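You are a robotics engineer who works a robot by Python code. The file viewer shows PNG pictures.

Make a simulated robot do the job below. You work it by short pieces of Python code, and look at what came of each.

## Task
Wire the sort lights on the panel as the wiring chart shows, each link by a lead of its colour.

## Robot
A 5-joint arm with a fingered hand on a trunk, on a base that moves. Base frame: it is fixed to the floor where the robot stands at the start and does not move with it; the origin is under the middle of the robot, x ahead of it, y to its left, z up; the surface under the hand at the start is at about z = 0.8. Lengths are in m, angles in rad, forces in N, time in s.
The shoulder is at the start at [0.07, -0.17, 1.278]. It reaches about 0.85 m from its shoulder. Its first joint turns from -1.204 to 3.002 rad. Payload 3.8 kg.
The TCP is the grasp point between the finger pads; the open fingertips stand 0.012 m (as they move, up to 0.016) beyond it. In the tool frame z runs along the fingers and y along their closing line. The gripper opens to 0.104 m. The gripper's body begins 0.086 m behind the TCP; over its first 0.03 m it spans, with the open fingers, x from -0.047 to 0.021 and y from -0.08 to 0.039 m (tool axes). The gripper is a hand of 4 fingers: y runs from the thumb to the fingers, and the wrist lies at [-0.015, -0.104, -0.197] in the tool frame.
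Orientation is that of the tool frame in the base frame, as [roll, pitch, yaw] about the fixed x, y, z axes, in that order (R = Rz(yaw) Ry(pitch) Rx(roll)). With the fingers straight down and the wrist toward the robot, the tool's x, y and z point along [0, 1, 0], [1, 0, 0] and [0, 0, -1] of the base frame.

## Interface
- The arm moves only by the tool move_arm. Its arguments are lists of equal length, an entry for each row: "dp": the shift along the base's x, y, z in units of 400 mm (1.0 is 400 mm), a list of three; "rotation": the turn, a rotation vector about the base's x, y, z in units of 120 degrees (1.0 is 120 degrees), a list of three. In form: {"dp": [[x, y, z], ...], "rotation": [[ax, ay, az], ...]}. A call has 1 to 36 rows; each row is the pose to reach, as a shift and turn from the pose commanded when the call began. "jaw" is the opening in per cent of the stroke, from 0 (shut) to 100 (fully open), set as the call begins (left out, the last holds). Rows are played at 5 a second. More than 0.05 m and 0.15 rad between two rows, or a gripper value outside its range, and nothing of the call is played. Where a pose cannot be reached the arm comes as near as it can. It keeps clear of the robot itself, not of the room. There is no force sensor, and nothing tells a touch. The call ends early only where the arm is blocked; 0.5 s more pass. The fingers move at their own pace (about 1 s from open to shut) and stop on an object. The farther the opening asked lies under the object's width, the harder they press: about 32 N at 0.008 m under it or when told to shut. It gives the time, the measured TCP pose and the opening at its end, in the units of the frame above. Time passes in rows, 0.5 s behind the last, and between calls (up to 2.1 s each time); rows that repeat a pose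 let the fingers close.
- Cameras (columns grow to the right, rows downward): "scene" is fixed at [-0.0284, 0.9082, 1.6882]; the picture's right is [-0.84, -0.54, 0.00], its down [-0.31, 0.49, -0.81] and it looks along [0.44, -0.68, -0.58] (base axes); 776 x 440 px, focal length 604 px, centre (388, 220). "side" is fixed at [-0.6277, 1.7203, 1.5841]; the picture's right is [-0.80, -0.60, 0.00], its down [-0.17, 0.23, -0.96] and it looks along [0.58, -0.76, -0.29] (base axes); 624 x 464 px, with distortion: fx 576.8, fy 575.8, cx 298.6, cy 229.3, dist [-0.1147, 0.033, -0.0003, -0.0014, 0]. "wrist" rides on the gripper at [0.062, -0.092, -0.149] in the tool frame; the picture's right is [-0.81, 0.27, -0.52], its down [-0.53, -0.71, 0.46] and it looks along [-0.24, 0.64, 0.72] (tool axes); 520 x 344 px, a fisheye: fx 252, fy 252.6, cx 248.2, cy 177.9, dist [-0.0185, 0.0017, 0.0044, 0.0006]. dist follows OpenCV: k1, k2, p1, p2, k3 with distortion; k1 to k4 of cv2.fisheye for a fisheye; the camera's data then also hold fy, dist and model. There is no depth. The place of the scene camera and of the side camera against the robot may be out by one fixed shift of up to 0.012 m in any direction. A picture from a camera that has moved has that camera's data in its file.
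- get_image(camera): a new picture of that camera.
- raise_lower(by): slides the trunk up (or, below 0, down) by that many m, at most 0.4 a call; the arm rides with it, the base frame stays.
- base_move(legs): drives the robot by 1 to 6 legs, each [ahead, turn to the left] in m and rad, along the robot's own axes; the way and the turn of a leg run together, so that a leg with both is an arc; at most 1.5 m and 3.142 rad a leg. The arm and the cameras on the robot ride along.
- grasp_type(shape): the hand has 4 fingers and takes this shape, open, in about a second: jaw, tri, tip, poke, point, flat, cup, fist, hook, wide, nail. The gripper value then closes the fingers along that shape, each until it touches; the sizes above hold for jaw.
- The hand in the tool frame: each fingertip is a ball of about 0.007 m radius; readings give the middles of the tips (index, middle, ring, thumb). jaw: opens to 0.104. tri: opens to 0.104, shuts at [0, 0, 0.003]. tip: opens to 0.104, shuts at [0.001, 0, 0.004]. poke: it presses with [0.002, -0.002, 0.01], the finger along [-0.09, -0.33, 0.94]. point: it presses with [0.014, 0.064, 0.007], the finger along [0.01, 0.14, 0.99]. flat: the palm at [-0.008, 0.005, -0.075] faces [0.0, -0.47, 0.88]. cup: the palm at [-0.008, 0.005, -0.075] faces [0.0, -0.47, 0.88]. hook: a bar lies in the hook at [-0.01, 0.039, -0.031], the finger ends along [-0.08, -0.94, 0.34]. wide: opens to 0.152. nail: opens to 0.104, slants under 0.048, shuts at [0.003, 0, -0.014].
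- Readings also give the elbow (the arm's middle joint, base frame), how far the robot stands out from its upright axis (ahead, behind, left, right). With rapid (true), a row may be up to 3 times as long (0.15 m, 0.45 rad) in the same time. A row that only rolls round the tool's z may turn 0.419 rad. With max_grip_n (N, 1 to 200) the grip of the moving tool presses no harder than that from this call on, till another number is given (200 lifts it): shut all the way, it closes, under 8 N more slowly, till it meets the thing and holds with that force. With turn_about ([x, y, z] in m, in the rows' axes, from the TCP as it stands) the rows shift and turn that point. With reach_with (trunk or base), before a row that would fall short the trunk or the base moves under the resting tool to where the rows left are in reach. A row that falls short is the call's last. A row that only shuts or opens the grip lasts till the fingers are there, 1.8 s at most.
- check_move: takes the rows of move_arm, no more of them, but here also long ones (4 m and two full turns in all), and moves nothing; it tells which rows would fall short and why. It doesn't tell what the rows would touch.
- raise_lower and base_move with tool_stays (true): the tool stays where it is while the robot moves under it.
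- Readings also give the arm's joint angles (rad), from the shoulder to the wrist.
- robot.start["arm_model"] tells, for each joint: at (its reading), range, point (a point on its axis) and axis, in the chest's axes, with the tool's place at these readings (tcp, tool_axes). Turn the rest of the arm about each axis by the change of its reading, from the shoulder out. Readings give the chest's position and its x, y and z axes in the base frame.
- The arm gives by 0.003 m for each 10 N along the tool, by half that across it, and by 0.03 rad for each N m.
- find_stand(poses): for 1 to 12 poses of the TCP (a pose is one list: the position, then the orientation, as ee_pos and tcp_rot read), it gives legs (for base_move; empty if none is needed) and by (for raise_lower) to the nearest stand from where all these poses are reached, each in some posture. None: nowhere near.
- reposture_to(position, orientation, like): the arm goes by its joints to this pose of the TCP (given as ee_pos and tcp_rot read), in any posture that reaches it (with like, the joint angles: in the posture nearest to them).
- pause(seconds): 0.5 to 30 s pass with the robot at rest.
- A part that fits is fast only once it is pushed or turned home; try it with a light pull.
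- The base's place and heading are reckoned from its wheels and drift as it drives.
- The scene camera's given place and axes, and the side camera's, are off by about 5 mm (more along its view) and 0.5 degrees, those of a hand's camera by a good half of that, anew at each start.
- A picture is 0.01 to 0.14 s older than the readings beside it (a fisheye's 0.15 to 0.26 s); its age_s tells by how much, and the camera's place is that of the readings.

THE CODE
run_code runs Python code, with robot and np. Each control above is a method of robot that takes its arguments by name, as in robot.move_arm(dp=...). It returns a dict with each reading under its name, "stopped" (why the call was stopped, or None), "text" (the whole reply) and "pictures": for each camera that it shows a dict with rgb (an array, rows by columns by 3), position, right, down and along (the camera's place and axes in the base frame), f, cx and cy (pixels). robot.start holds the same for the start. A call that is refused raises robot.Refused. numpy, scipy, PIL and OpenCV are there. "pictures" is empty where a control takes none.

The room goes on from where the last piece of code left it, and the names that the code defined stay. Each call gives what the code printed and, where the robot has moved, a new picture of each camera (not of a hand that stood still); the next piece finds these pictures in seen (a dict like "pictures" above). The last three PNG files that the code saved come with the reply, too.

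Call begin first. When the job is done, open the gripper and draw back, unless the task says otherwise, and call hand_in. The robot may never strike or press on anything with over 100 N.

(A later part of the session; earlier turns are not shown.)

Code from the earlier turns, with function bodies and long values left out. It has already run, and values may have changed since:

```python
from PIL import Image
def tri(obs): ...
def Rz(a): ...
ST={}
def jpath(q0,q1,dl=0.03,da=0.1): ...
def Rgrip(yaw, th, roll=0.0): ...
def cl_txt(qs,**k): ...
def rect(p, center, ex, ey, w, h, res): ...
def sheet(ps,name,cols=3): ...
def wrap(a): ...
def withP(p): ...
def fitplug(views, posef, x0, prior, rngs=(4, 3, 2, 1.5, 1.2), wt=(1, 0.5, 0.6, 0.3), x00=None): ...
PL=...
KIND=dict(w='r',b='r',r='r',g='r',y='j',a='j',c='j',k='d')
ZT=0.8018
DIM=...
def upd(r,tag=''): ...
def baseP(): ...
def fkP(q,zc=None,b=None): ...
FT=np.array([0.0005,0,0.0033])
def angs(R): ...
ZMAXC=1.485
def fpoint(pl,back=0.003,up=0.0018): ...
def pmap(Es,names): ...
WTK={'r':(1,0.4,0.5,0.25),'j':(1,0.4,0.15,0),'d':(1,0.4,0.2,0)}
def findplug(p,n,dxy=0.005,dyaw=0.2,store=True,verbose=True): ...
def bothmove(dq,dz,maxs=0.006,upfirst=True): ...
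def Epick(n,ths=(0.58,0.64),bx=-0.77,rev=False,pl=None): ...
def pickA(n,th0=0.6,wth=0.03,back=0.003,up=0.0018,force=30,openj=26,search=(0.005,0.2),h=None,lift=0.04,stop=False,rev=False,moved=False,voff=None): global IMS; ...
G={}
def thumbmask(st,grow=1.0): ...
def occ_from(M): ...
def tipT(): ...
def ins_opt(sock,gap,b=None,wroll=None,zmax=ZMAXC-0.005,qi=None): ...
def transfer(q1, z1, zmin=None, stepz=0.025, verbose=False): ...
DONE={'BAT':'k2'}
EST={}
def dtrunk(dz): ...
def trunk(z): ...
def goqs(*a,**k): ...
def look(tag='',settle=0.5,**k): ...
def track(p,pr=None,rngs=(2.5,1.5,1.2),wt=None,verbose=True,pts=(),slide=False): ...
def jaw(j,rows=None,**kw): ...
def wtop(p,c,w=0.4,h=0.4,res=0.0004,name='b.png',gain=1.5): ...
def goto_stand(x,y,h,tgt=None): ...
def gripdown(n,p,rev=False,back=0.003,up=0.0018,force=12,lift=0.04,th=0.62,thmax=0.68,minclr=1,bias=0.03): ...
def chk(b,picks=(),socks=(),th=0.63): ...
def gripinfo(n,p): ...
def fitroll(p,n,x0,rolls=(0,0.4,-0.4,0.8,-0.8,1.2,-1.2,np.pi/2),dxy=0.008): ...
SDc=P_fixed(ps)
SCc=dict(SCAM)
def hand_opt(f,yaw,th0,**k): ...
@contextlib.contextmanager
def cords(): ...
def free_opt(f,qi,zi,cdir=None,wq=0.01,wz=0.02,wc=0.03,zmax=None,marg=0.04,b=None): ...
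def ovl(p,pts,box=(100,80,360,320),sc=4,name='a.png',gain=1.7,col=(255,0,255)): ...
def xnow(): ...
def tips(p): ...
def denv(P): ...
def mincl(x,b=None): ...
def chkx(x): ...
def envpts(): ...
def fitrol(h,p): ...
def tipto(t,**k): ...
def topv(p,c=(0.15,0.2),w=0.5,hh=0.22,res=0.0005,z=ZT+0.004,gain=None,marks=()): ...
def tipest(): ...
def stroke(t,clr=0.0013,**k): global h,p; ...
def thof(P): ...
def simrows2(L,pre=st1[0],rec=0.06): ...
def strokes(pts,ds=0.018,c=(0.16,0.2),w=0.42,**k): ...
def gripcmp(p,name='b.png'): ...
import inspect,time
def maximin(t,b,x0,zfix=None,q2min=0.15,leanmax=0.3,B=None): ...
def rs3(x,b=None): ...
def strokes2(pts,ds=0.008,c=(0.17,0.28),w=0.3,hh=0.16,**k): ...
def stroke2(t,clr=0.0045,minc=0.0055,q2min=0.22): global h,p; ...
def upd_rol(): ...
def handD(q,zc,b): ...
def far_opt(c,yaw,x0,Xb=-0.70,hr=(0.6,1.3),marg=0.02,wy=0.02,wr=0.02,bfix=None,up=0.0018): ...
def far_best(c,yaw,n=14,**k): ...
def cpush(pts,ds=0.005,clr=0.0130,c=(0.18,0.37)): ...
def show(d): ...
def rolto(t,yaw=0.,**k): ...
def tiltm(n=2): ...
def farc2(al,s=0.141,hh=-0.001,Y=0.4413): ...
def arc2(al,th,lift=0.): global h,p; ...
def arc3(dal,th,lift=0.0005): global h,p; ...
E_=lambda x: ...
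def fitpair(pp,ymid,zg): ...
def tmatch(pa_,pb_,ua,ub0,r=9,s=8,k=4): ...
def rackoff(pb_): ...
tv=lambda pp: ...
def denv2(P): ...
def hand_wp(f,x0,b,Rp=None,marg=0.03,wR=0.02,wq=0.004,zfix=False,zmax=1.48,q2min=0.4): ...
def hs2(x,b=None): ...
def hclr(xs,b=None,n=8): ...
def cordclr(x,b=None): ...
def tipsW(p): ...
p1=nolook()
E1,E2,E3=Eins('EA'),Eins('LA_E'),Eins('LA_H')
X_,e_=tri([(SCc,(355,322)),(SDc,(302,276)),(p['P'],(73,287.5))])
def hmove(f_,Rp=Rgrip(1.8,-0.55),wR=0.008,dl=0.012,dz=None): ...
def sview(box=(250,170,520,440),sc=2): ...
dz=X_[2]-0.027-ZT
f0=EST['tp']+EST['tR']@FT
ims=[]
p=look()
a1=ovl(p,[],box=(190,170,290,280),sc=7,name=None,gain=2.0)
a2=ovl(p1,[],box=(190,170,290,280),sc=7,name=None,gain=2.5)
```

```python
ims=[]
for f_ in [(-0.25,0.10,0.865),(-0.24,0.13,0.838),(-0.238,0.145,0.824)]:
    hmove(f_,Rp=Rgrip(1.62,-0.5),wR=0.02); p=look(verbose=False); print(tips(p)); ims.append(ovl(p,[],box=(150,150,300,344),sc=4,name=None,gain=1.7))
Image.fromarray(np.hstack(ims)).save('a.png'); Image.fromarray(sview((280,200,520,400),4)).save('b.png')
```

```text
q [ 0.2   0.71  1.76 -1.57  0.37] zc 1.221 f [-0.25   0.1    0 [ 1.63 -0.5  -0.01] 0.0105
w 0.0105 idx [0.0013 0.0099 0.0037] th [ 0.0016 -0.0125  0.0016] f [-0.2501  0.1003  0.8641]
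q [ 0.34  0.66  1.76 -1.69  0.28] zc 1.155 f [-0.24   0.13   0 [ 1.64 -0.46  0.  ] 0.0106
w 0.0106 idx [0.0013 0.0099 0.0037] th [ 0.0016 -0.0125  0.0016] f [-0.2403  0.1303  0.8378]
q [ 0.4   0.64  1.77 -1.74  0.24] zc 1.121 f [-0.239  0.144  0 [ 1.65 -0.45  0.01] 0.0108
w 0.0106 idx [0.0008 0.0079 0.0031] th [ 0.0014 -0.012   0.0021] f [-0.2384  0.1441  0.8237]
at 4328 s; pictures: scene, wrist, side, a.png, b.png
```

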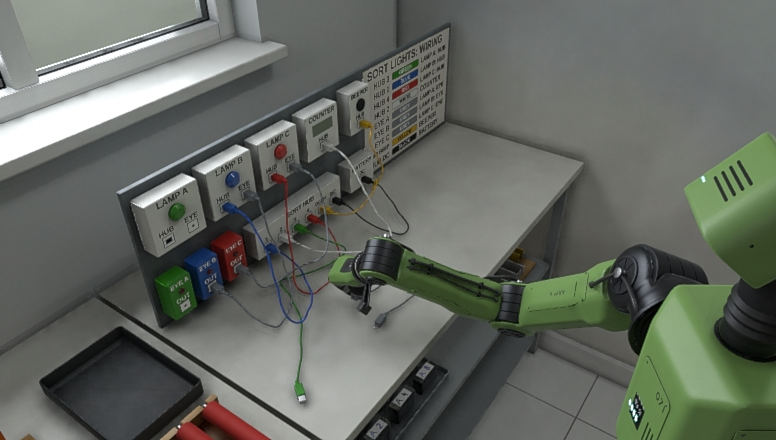

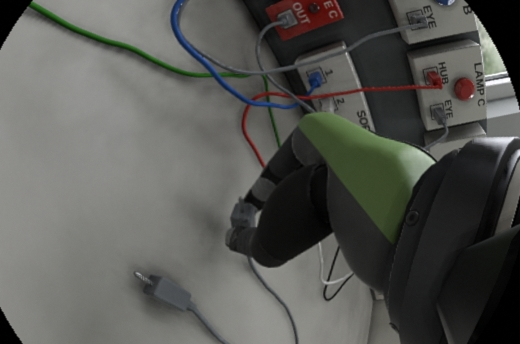

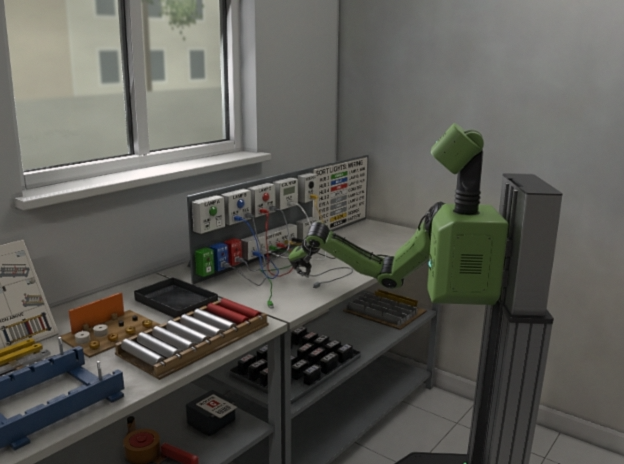

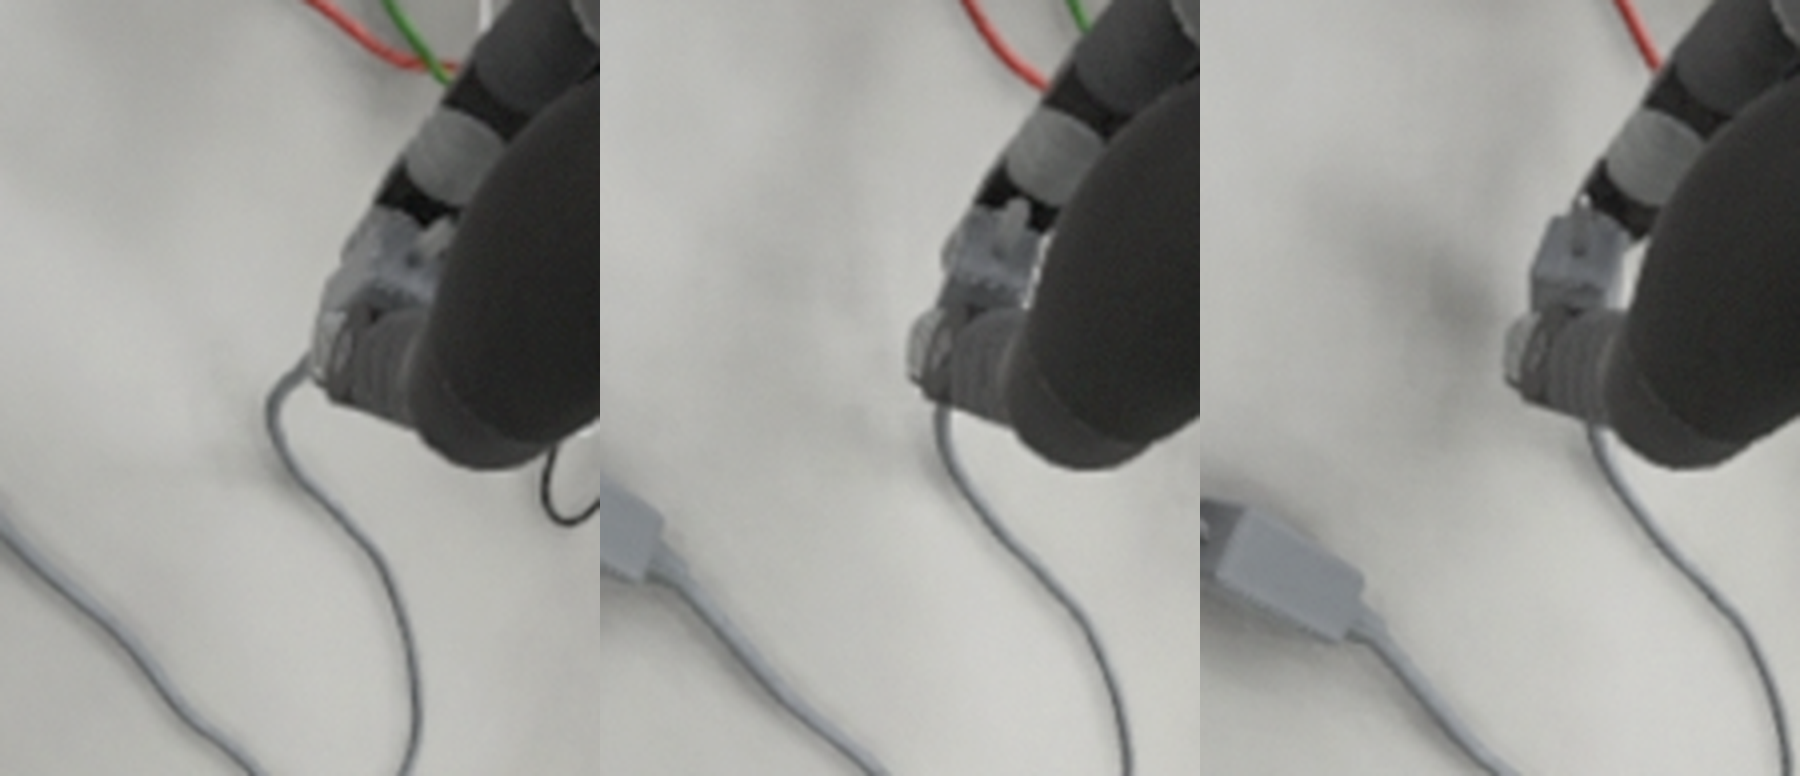

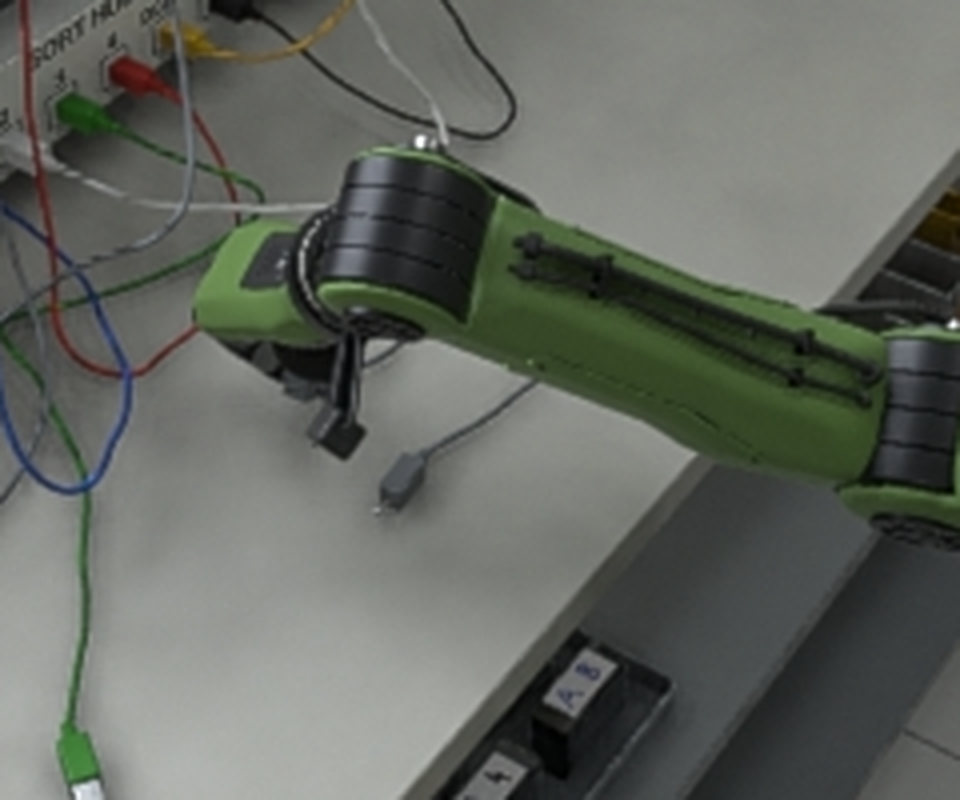

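```python
jaw(0,rows=2,max_grip_n=8); ims=[]
for dz in (0.007,0.0045,0.002):
    dtrunk(-dz); p=look(verbose=False); print(tips(p),tiltm()); ims.append(ovl(p,[],box=(170,170,290,290),sc=4,name=None,gain=1.7))
jaw(26,rows=2); dtrunk(0.06); p=look(); ims.append(ovl(p,[],box=(150,170,270,290),sc=4,name=None,gain=1.7))
Image.fromarray(np.hstack(ims)).save('a.png')
PL['d1']=[-0.307,0.165,1.63]; PL['d2']=[-0.238,0.146,1.63]; PL['g1']=[-0.294,0.388,2.556]
Image.fromarray(rect(withP(p),[-0.27,0.12,ZT+0.006],[0,-1,0],[-1,0,0],0.4,0.26,0.0004)).save('b.png')
```

```text
w 0.0121 idx [0.0022 0.0097 0.0025] th [ 0.0003 -0.0128  0.0017] f [-0.2385  0.1441  0.8166] [ 0.0643 -0.3136]
w 0.0127 idx [0.0022 0.0097 0.0025] th [ 0.0022 -0.0119  0.0019] f [-0.2375  0.1448  0.8119] [ 0.0258 -0.2817]
w 0.0127 idx [0.0014 0.0102 0.003 ] th [-0.0001 -0.0112  0.0026] f [-0.2375  0.1444  0.81  ] [ 0.0258 -0.2817]
loc n=7 med=0.06 max=0.11 dcam [-0.6 -0.  -0.1] seg [-0.8422 -0.0386 -0.0899]
at 4343 s; pictures: scene, wrist, side, a.png, b.png
```

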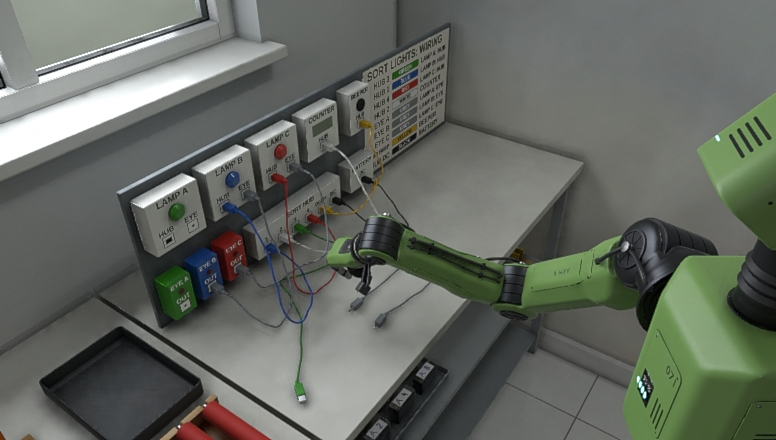

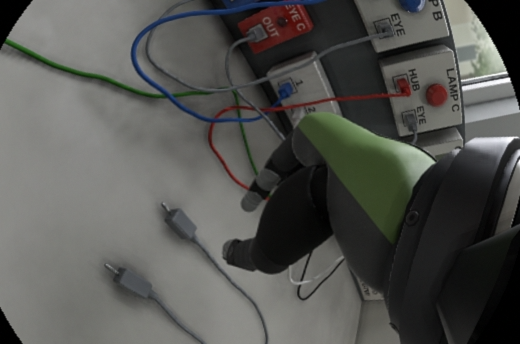

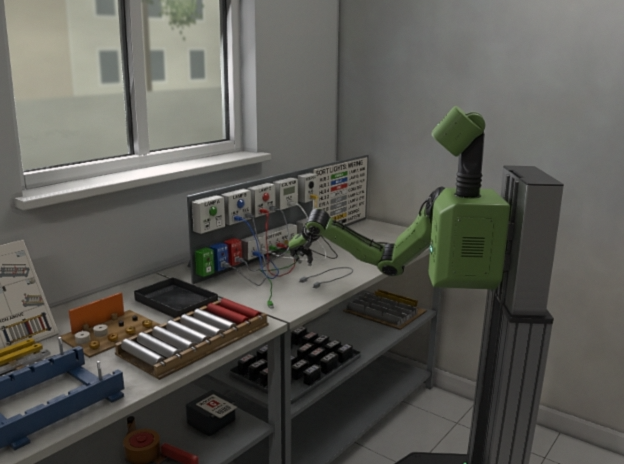

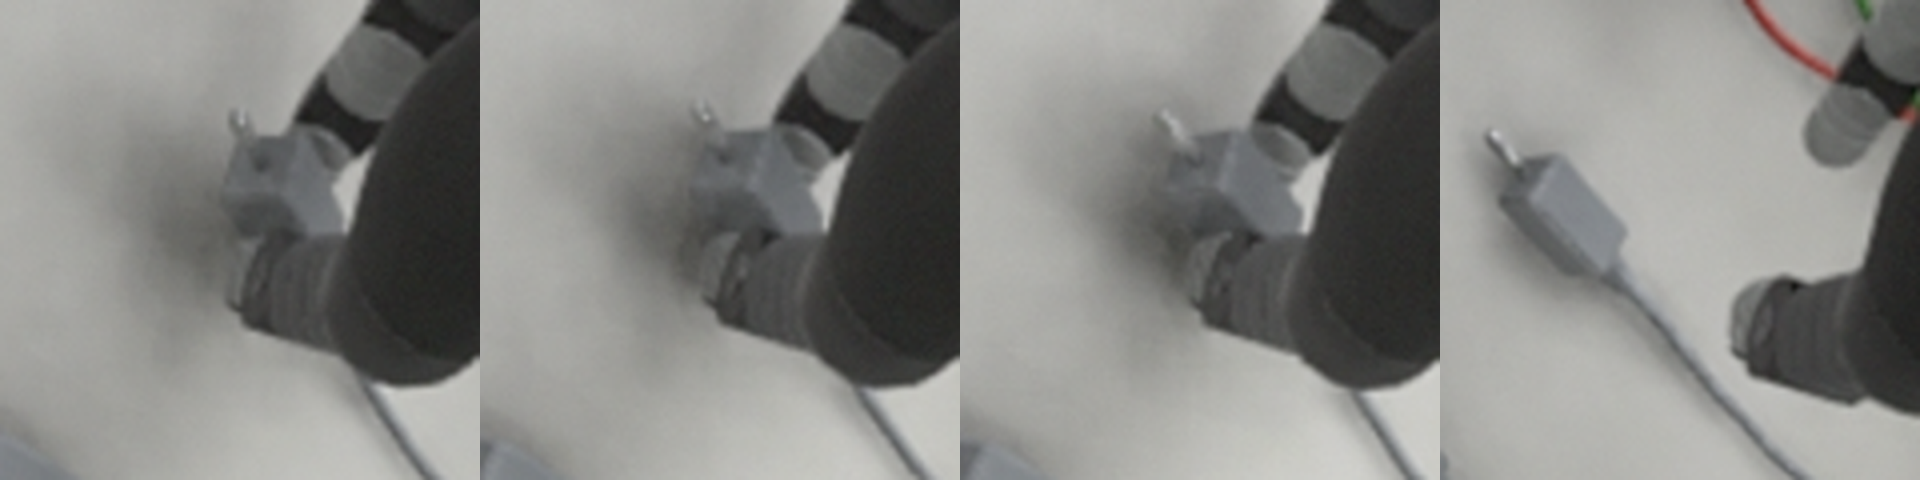

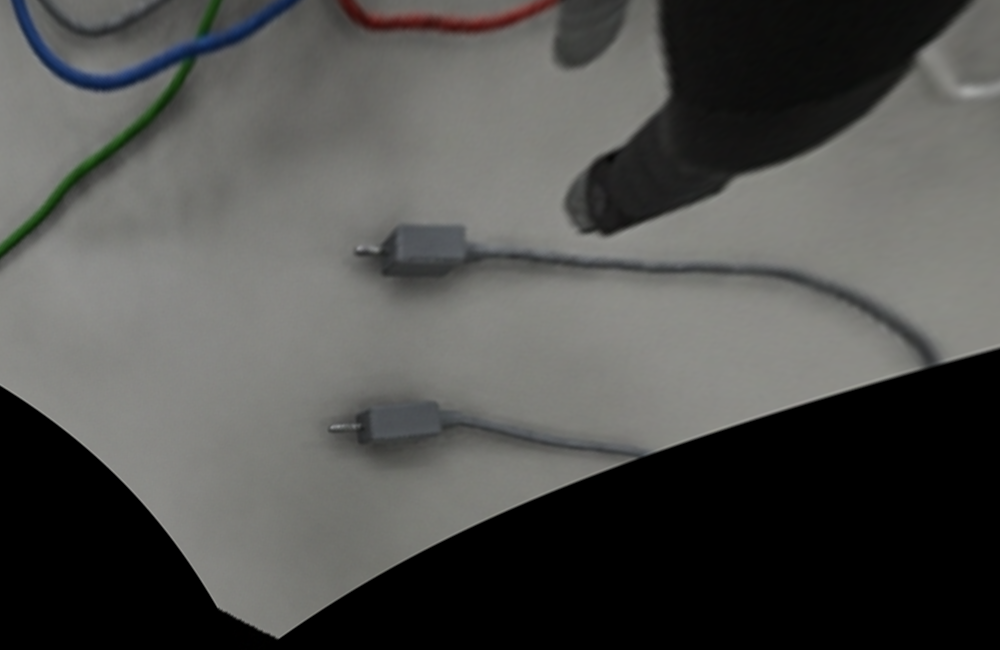

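```python
PL['d1']=[-0.310,0.161,1.68]; PL['d2']=[-0.240,0.150,1.6]
IMS=[findplug(p,'d1',0.004,0.2),findplug(p,'d2',0.004,0.2)]; sheet(IMS,'a.png',2)
print({k:np.round(v,3) for k,v in PL.items()},DONE)
pmap([E1,Epick('d1'),E2],['EA','d1','LA_E'])
for bb in ([-0.78,0.52,0.8],[-0.78,0.60,0.7],[-0.78,0.47,0.9]): chk(np.array(bb),['d1'],['EA'])
```

```text
d1 [-0.3073  0.1622  1.6509] moved [ 2.7  1.2 -1.7] score 7.3 q 0.28
d2 [-0.2411  0.1515  1.5543] moved [-1.1  1.5 -2.6] score 9.4 q 0.48
{'g1': array([-0.294,  0.388,  2.556]), 'd2': array([-0.241,  0.151,  1.554]), 'd1': array([-0.307,  0.162,  1.651])} {'BAT': 'k2', 'HD': 'k1', 'HB': 'y1', 'H4': 'r2', 'H3': 'g2', 'H1': 'b2', 'CNT': 'w1', 'H2': 'w2', 'LC_H': 'r1', 'EC': 'a1', 'LC_E': 'a2', 'BPR': 'y2', 'EB': 'c2', 'LB_E': 'c1', 'LB_H': 'b1'}
      EA                                | d1                                | LA_E                             
  0.2 ...............................54 | ....................5644......... | .............................654.
  0.3 .............................5321 | ...........6.....63121121346..... | ...........................64321.
  0.4 ...........................631002 | ..........45....401000000000..... | ..........................5200003
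  0.5 ..........................4100025 | .........2356..1000000000006..... | ........................630001326
  0.6 ........................62000025. | ........0134550000000000004...... | .......................41001246..
  0.7 .......................40000025.. | .......1112330000000000004....... | .....................620013456...
  0.8 .....................620000135... | .....43200120000011110014........ | ....................4000356......
  0.9 ....................500000246.... | ...654310000112334443336......... | ...................30025.........
  1.0 ...................30000035...... | ...6543100033445666655........... | .................52024...........
  1.1 .................620000236....... | ...65421004556......6............ | ................4004.............
  1.2 ................40001245......... | ..654310046...................... | ..............62026..............
  1.3 ..............6200125............ | .65420004........................ | .............5004................
  1.4 .............510145.............. | 54310003......................... | ............3026.................
  1.5 ............50246................ | 32000036......................... | ...........304...................
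  1.6 ............15................... | 0000025.......................... | ..........43.....................
stand [-0.78  0.52  0.8 ]
   d1 q [-0.69  0.84  0.46  1.07  1.72] zc 1.360 err [ 0.   0.1 -0. ] dyaw 0.00 th 0.60 roll 0.00 [(12, 'table')] [(0.034, 'palm2'), (0.25, 'palm2'), (0.704, 'fore')]
   EA q [ 0.08  0.87  1.56 -1.72  2.48] zc 1.225 err [ 0.  0. -0.] dyaw -0.00 th 0.63 roll -0.00
   EA q [ 0.27  0.86  1.38 -1.71  2.29] zc 1.206 err [ 0.  0. -0.] dyaw -0.00 th 0.55 roll -0.00
stand [-0.78  0.6   0.7 ]
   d1 q [-0.75  1.    0.39  1.22  1.8 ] zc 1.286 err [ 0.   0.1 -0. ] dyaw 0.00 th 0.58 roll 0.00 [(13, 'table')] [(0.035, 'palm2'), (0.25, 'palm2'), (0.708, 'fore')]
   EA q [ 0.06  0.87  1.47 -1.54  2.43] zc 1.250 err [ 0.  0. -0.] dyaw -0.00 th 0.63 roll -0.00
   EA q [ 0.26  0.85  1.29 -1.54  2.23] zc 1.230 err [ 0.  0. -0.] dyaw -0.00 th 0.55 roll -0.00
stand [-0.78  0.47  0.9 ]
   d1 q [-0.61  0.73  0.36  1.04  1.66] zc 1.404 err [ 0.   0.1 -0. ] dyaw 0.00 th 0.59 roll 0.01 [(12, 'table')] [(0.035, 'palm2'), (0.249, 'palm2'), (0.706, 'fore')]
   EA q [ 0.05  0.86  1.52 -1.73  2.57] zc 1.246 err [ 0.  0. -0.] dyaw -0.00 th 0.63 roll -0.00
   EA q [ 0.22  0.85  1.32 -1.68  2.4 ] zc 1.240 err [ 0.  0. -0.] dyaw -0.00 th 0.55 roll -0.00
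at 4343 s; pictures: a.png
```

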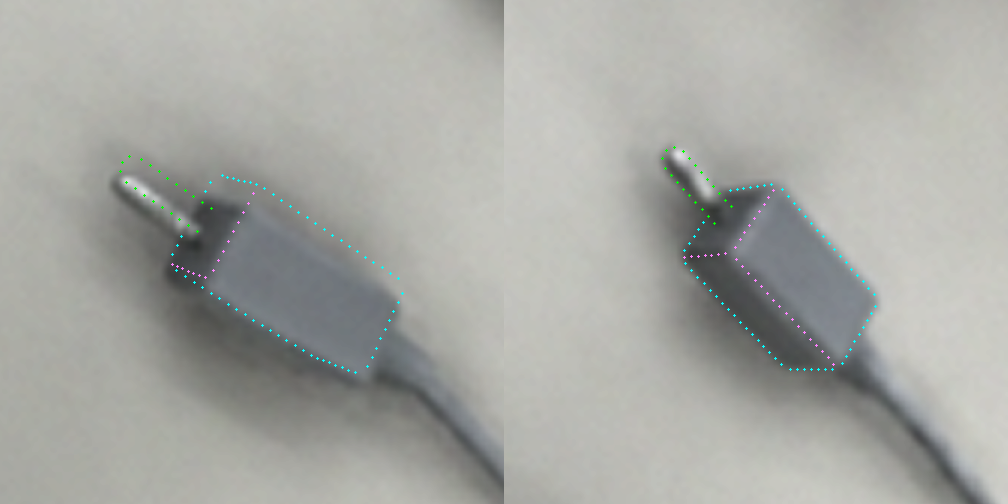

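```python
for bb in ([-0.78,0.46,0.65],[-0.78,0.46,0.75]): chk(np.array(bb),['d1','d2'],[])
chk(np.array([-0.78,0.46,0.95]),[],['EA'])
dtrunk(0.08)
p=goto_stand(-0.78,0.46,0.7); print(baseP())
p=pickA('d1',th0=0.63,stop=True)
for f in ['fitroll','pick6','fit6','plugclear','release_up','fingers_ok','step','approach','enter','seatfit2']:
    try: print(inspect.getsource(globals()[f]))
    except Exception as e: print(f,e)
```

```text
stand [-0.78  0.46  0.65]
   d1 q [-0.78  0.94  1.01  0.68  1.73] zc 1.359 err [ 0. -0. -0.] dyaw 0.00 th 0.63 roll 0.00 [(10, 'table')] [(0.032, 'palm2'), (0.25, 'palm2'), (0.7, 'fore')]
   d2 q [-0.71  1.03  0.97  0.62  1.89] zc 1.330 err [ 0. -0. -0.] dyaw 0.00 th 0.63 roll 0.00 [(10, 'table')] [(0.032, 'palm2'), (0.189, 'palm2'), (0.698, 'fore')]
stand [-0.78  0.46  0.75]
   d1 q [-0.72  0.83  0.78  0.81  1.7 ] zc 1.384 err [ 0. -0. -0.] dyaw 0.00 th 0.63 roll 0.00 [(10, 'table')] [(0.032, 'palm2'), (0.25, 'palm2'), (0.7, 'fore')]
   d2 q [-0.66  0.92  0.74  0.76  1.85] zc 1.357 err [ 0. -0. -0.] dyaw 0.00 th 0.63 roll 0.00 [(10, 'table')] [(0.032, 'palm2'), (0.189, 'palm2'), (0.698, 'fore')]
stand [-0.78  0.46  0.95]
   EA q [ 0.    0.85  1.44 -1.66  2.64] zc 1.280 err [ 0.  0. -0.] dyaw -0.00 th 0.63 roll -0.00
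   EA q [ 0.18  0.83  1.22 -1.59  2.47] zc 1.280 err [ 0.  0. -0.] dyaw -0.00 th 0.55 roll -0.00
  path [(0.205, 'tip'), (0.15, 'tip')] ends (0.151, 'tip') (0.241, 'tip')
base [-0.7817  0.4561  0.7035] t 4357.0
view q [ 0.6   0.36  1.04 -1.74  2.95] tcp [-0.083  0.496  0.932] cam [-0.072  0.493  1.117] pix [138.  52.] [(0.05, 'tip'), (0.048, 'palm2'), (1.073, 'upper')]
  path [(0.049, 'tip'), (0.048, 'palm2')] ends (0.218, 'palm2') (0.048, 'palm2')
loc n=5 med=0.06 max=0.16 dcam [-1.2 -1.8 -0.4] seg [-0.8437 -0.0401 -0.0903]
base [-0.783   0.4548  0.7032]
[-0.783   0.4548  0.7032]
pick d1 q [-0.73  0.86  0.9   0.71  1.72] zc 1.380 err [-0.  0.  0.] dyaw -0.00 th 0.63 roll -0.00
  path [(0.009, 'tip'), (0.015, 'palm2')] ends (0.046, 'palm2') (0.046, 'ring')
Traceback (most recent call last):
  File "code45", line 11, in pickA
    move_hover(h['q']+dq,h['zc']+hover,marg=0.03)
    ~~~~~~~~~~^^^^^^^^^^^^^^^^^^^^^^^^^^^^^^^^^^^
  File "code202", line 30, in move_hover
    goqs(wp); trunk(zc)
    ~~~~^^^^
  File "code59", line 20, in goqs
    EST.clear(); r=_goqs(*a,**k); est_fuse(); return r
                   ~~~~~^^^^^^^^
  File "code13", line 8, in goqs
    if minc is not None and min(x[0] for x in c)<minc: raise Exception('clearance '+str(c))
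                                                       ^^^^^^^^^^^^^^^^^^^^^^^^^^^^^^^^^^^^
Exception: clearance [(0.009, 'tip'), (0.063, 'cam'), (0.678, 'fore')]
at 4367 s; pictures: scene, wrist, side
```

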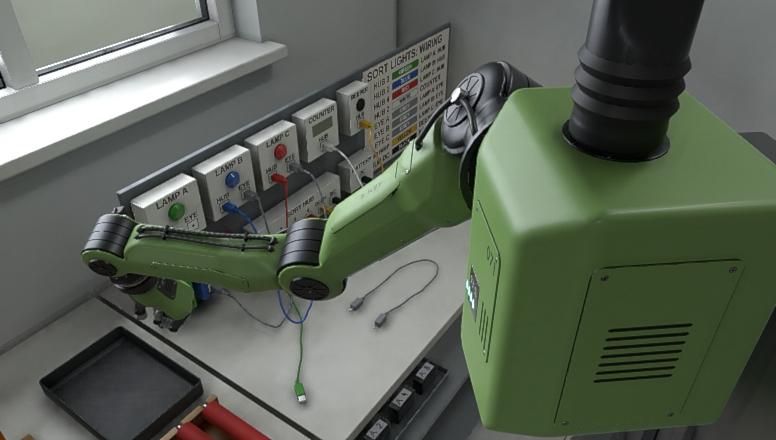

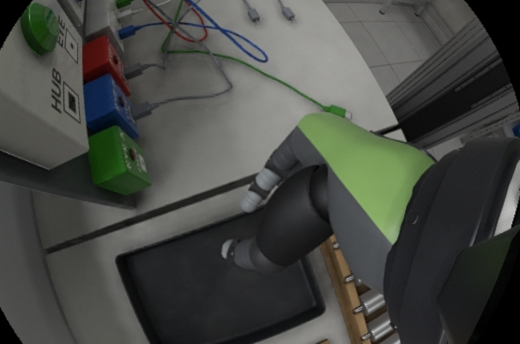

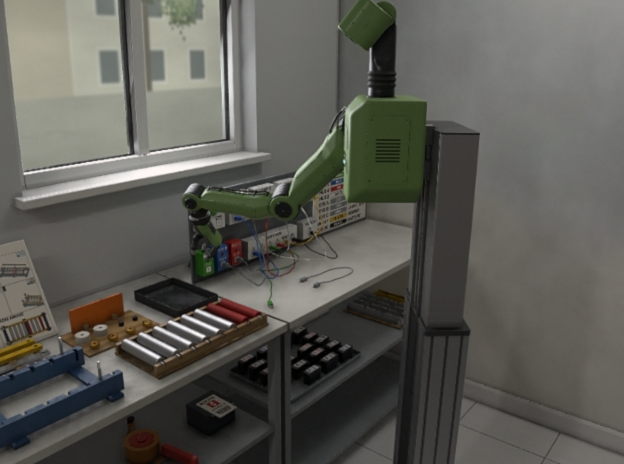

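```python
trunk(1.475)
p=pickA('d1',th0=0.63,stop=True)
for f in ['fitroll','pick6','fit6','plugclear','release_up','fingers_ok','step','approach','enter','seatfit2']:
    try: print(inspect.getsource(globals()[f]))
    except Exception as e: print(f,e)
```

```text
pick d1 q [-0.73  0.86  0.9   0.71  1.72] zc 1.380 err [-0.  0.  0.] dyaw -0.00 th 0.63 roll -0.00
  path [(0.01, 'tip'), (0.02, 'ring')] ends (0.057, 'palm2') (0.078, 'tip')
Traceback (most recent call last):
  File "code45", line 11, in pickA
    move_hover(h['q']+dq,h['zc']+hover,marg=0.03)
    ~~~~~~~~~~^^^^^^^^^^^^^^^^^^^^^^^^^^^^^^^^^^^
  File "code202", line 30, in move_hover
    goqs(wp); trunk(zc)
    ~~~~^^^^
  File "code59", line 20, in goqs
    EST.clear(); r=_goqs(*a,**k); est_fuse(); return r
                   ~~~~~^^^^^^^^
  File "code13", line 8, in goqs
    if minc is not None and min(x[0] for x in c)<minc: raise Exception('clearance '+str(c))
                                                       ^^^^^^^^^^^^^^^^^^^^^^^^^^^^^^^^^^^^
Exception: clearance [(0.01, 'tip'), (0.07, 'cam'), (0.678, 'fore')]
at 4368 s; pictures: scene, wrist, side
```

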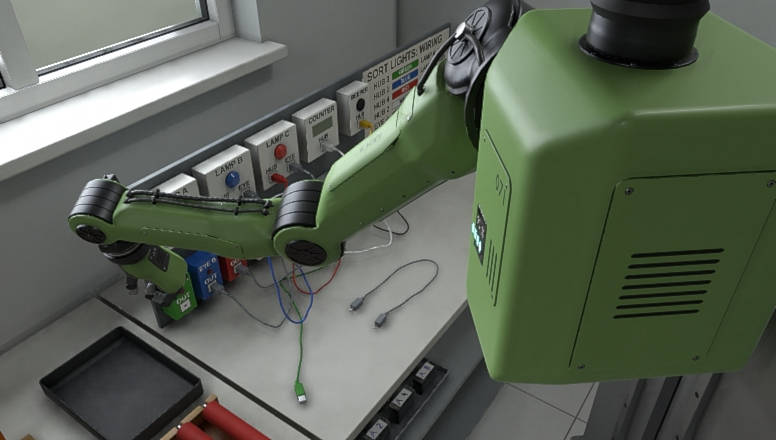

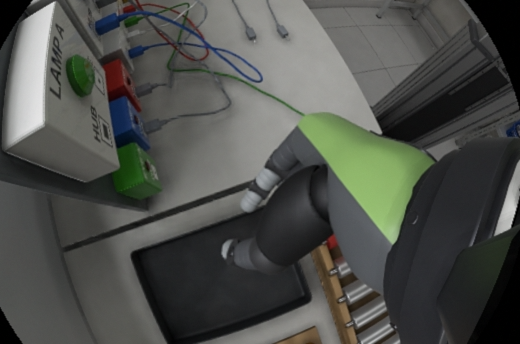

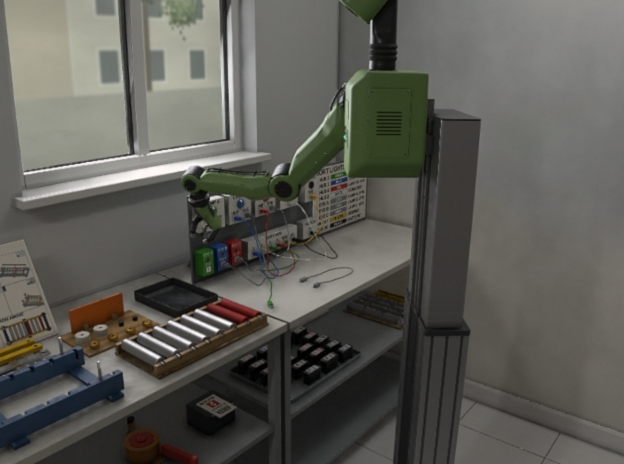

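```python
g_=hand_opt(fpoint(PL['d1']),PL['d1'][2],0.63,wth=0.03,zmax=ZMAXC-0.04)
wps=[np.array([0.0,0.6,1.75,-1.5,2.5]),np.array([-0.55,0.85,1.6,-0.2,2.0]),g_['q']+[0,0,0.15,0,0]]
with cords(): print(cl_txt([x for a_,b_ in zip([ST['q']]+wps[:-1],wps) for x in jpath(a_,b_)]))
print([ (lambda pr:(pr[0]+pr[1]@FT).round(2))(fkP(q_)) for q_ in wps])
goqs(wps)
p=pickA('d1',th0=0.63,stop=True)
```

```text
[(0.114, 'tip'), (0.005, 'tip'), (0.744, 'fore')]
[array([-0.12,  0.41,  1.04]), array([-0.21,  0.38,  0.97]), array([-0.31,  0.23,  0.93])]
pick d1 q [-0.73  0.86  0.9   0.71  1.72] zc 1.380 err [-0.  0.  0.] dyaw -0.00 th 0.63 roll -0.00
  path [(0.098, 'tip'), (0.078, 'tip')] ends (0.087, 'tip') (0.078, 'tip')
loc n=13 med=0.09 max=0.16 dcam [ 0.7  2.3 -0. ] seg [-0.8432 -0.0385 -0.0901]
d1 [-0.3097  0.1608  1.6502] moved [-2.4 -1.3 -0. ] score 9.4 q 0.50
at 4378 s; pictures: scene, wrist, side, a.png
```

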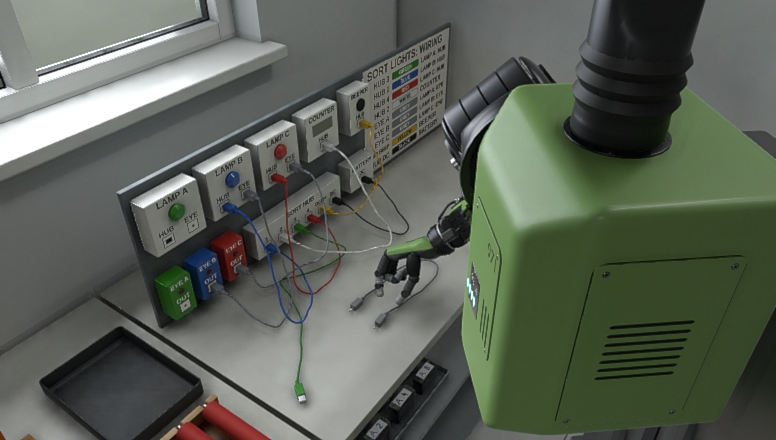

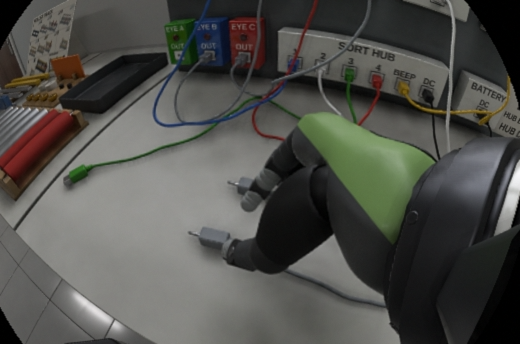

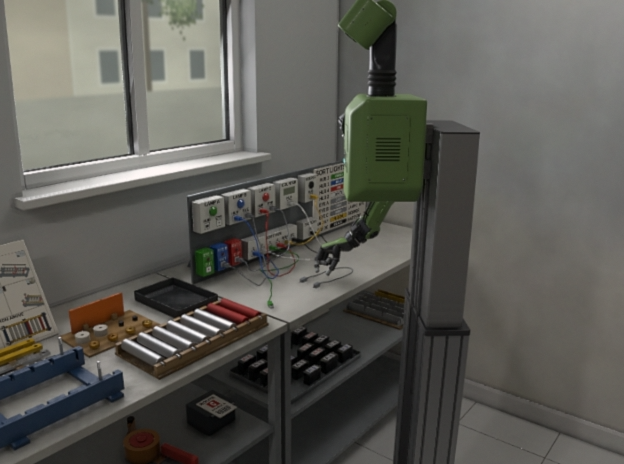

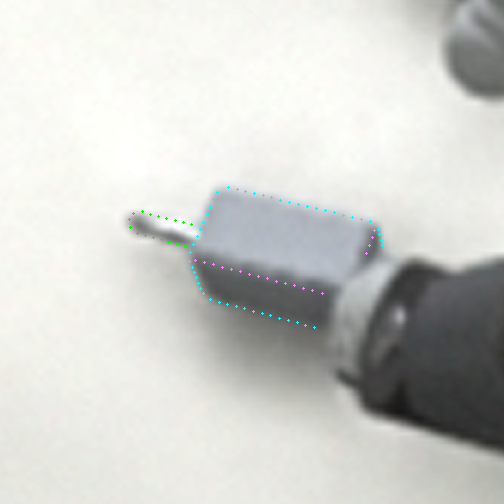

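```python
xs_,ims=fitroll(p,'d1',PL['d1'],rolls=(0,0.3,-0.3,np.pi/2),dxy=0.003); sheet(ims,'b.png',3)
r0=xs_[0][3]; print(wrap(r0*4)/4)
if abs(wrap(r0*4)/4)<0.15:
    p=gripdown('d1',p,th=0.64); gripinfo('d1',p)
```

```text
[-0.3101  0.1606] yaw 1.66 roll 92 q 0.60
   [-0.3099  0.1607] yaw 1.66 roll -3 q 0.52
   [-0.3098  0.1608] yaw 1.65 roll -1 q 0.51
   [-0.3099  0.1607] yaw 1.66 roll -4 q 0.50
0.04267562904050104
replan q [-0.75  0.88  0.9   0.75  1.72] zc 1.373 err [-0.  0.  0.] dyaw -0.00 th 0.64 roll -0.00
clear [(10, 'table')]
  align d [ 0.2 -0.6  0. ] dR [-0.  1.  1.] dz 0.0 left [-0.  4. -0.]
err(along,left,up) [ 0.1 -0.5 20. ] dyaw -0.003 th 0.63 roll -0.003
d1 [-0.3093  0.161   1.6729] moved [0.4 0.2 1.3] score 0.0 q 0.29
err(along,left,up) [0.2 0.7 0.6] dyaw -0.024 th 0.64 roll -0.001
  square: dz -6.3 left [-0.  0. -0.]
d1 [-0.3092  0.1613  1.6717] moved [ 0.1  0.2 -0.1] score 0.0 q 0.34
err(along,left,up) [ 0.4 -0.3  0.2] dyaw -0.000 th 0.64 roll 0.001
grip 0.0104 [0.0008, 0.0121, 0.0045] [0.0019, -0.0124, 0.0026]
d1 [-0.3081  0.1614  1.7563] moved [1.1 0.2 4.8] score 5.8 q 0.43
grip 0.0108
grip: pinch in plug frame [-2.8  0.2  1.4] yaw in hand -0.007 q 0.47
  inhand d(mm) [-0.3  0.2 -0.1] rot(deg r,p,y) [-0.3 -0.2 -0.3] q 0.46
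skew 0.012 pinch [-2.5 -0.   1.5] th 0.63
at 4391 s; pictures: scene, wrist, side, b.png, a.png, g.png
```

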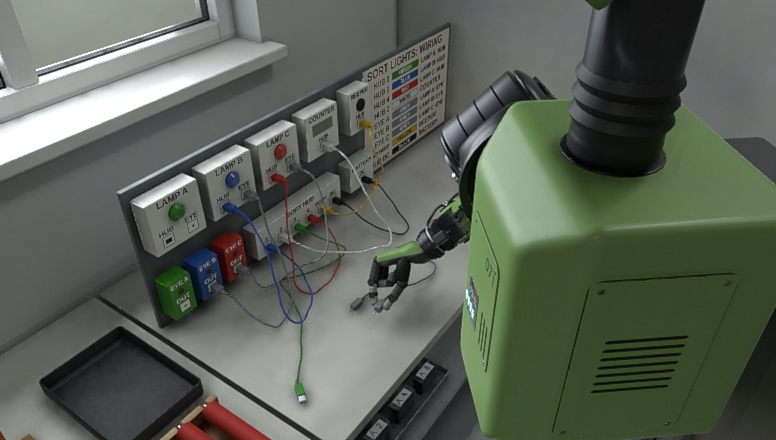

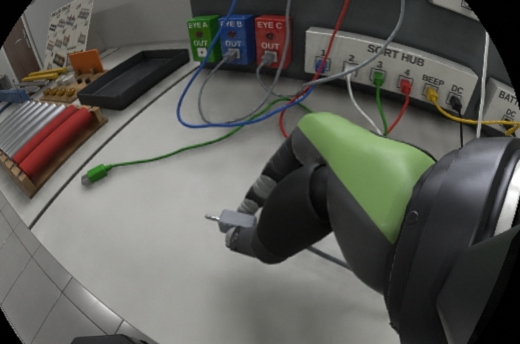

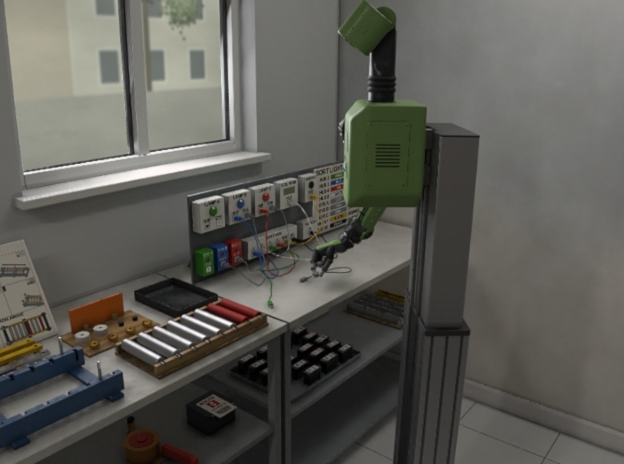

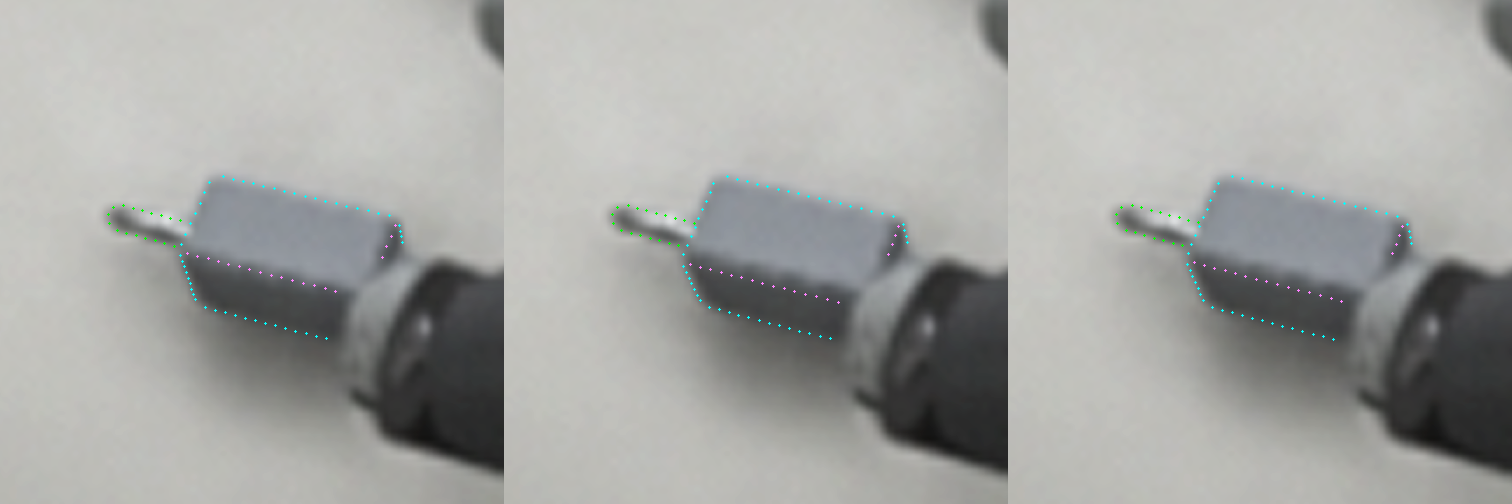

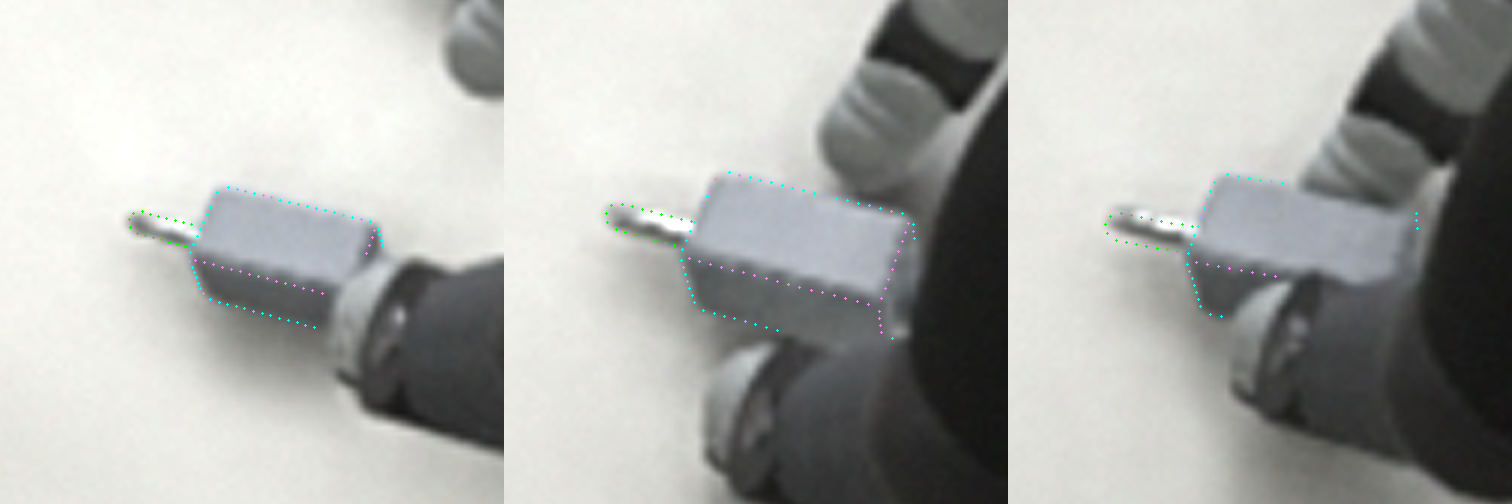

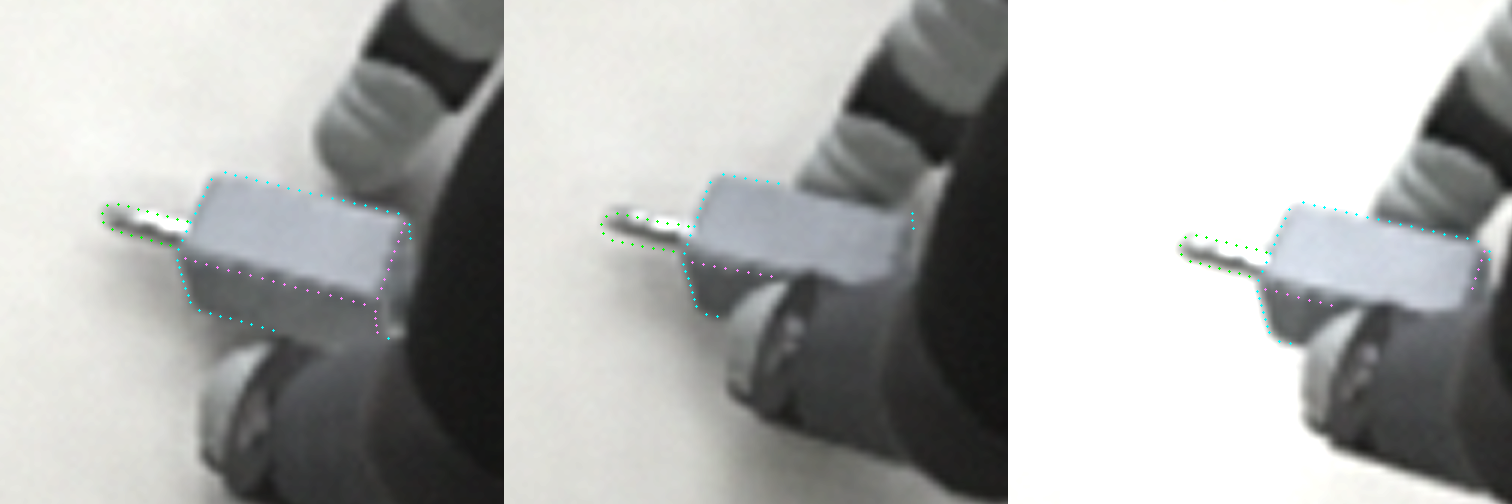

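```python
def side(on):
    DIM['j']['W'],DIM['j']['H']=(0.013,0.014) if on else (0.014,0.013)
def set_grip2(n,p,hz):
    kind=KIND[n[0]]; occ=occ_from(thumbmask(p['st'])); cam=p['P']
    posef=lambda x,iv:[(kind,DIM[kind],Rz(x[2]),np.array([x[0],x[1],ZT+hz]))]
    x,sd,q=fitplug([(p,cam,occ)],posef,PL[n],[.002,.002,.05],rngs=(2,1.5,1.2),wt=WTK[kind])
    tp,tR=p['tp'],p['tR']; G.clear(); G.update(n=n,kind=kind,R0=tR.T@Rz(x[2]),t0=tR.T@(np.array([x[0],x[1],ZT+hz])-tp),x=np.zeros(6))
    G['piv']=G['R0'].T@(FT-G['t0']); G['R'],G['t']=G['R0'],G['t0']
    print('grip: pinch in plug frame',(G['piv']*1000).round(1),'yaw in hand %.3f'%np.arcsin(G['R0'][1,0]*-1),'q %.2f'%q)
side(True); set_grip2('d1',ST['gp'],0.007); IMS=[track(p)]; print(tipT())
jaw(0,rows=2,max_grip_n=18); dtrunk(0.06)
q1,z1=free_opt(np.array([-0.32,0.27,0.92]),ST['q'],ST['cp'][2],cdir=np.array([-0.5,-0.85,0.]))
b2=baseP().copy(); b2[2]=0.95; q2_,z2_=ins_opt('EA',0.12,b=b2)
for u_ in (0,0.25,0.5,0.75,1):
    pr=fkP(q1+(q2_-q1)*u_,z1+(z2_-z1)*u_,b2); print((pr[0]+pr[1]@FT).round(3),(pr[1]@G['R'][:,0]).round(2))
transfer(q1,z1); p=look(); IMS.append(track(p)); sheet(IMS,'a.png',2)
```

```text
grip: pinch in plug frame [-2.8 -0.1  0.9] yaw in hand -0.003 q 0.49
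  inhand d(mm) [-0.3  0.2 -0. ] rot(deg r,p,y) [ 0.  -0.3 -0.3] q 0.54
[ 0.0237 -0.      0.0214]
f [-0.32  0.27  0.92] q [-0.83  0.85  1.41  0.17  2.31] zc 1.485 err [ 0. -0. -1.] cord [-0.39 -0.9  -0.17] hand [-0.02  0.78 -0.63]
ins EA q [-0.26  0.83  1.82 -1.86  2.83] zc 1.287 err [-0. -0.  0.] [ 0.  0. -0.] [(0.059, 'ring'), (0.16, 'thumb'), (0.925, 'upper')]
[-0.288  0.388  0.919] [0.16 0.97 0.17]
[-0.217  0.408  0.867] [0.46 0.89 0.03]
[-0.165  0.412  0.843] [ 0.74  0.68 -0.04]
[-0.141  0.402  0.843] [ 0.93  0.36 -0.04]
[-0.149  0.387  0.859] [ 1. -0. -0.]
loc n=7 med=0.08 max=0.14 dcam [0.3 0.2 0.5] seg [-0.843  -0.0373 -0.0901]
  inhand d(mm) [0.  0.1 0. ] rot(deg r,p,y) [ 0.  -2.2 -0.5] q 0.48
at 4398 s; pictures: scene, wrist, side, a.png
```

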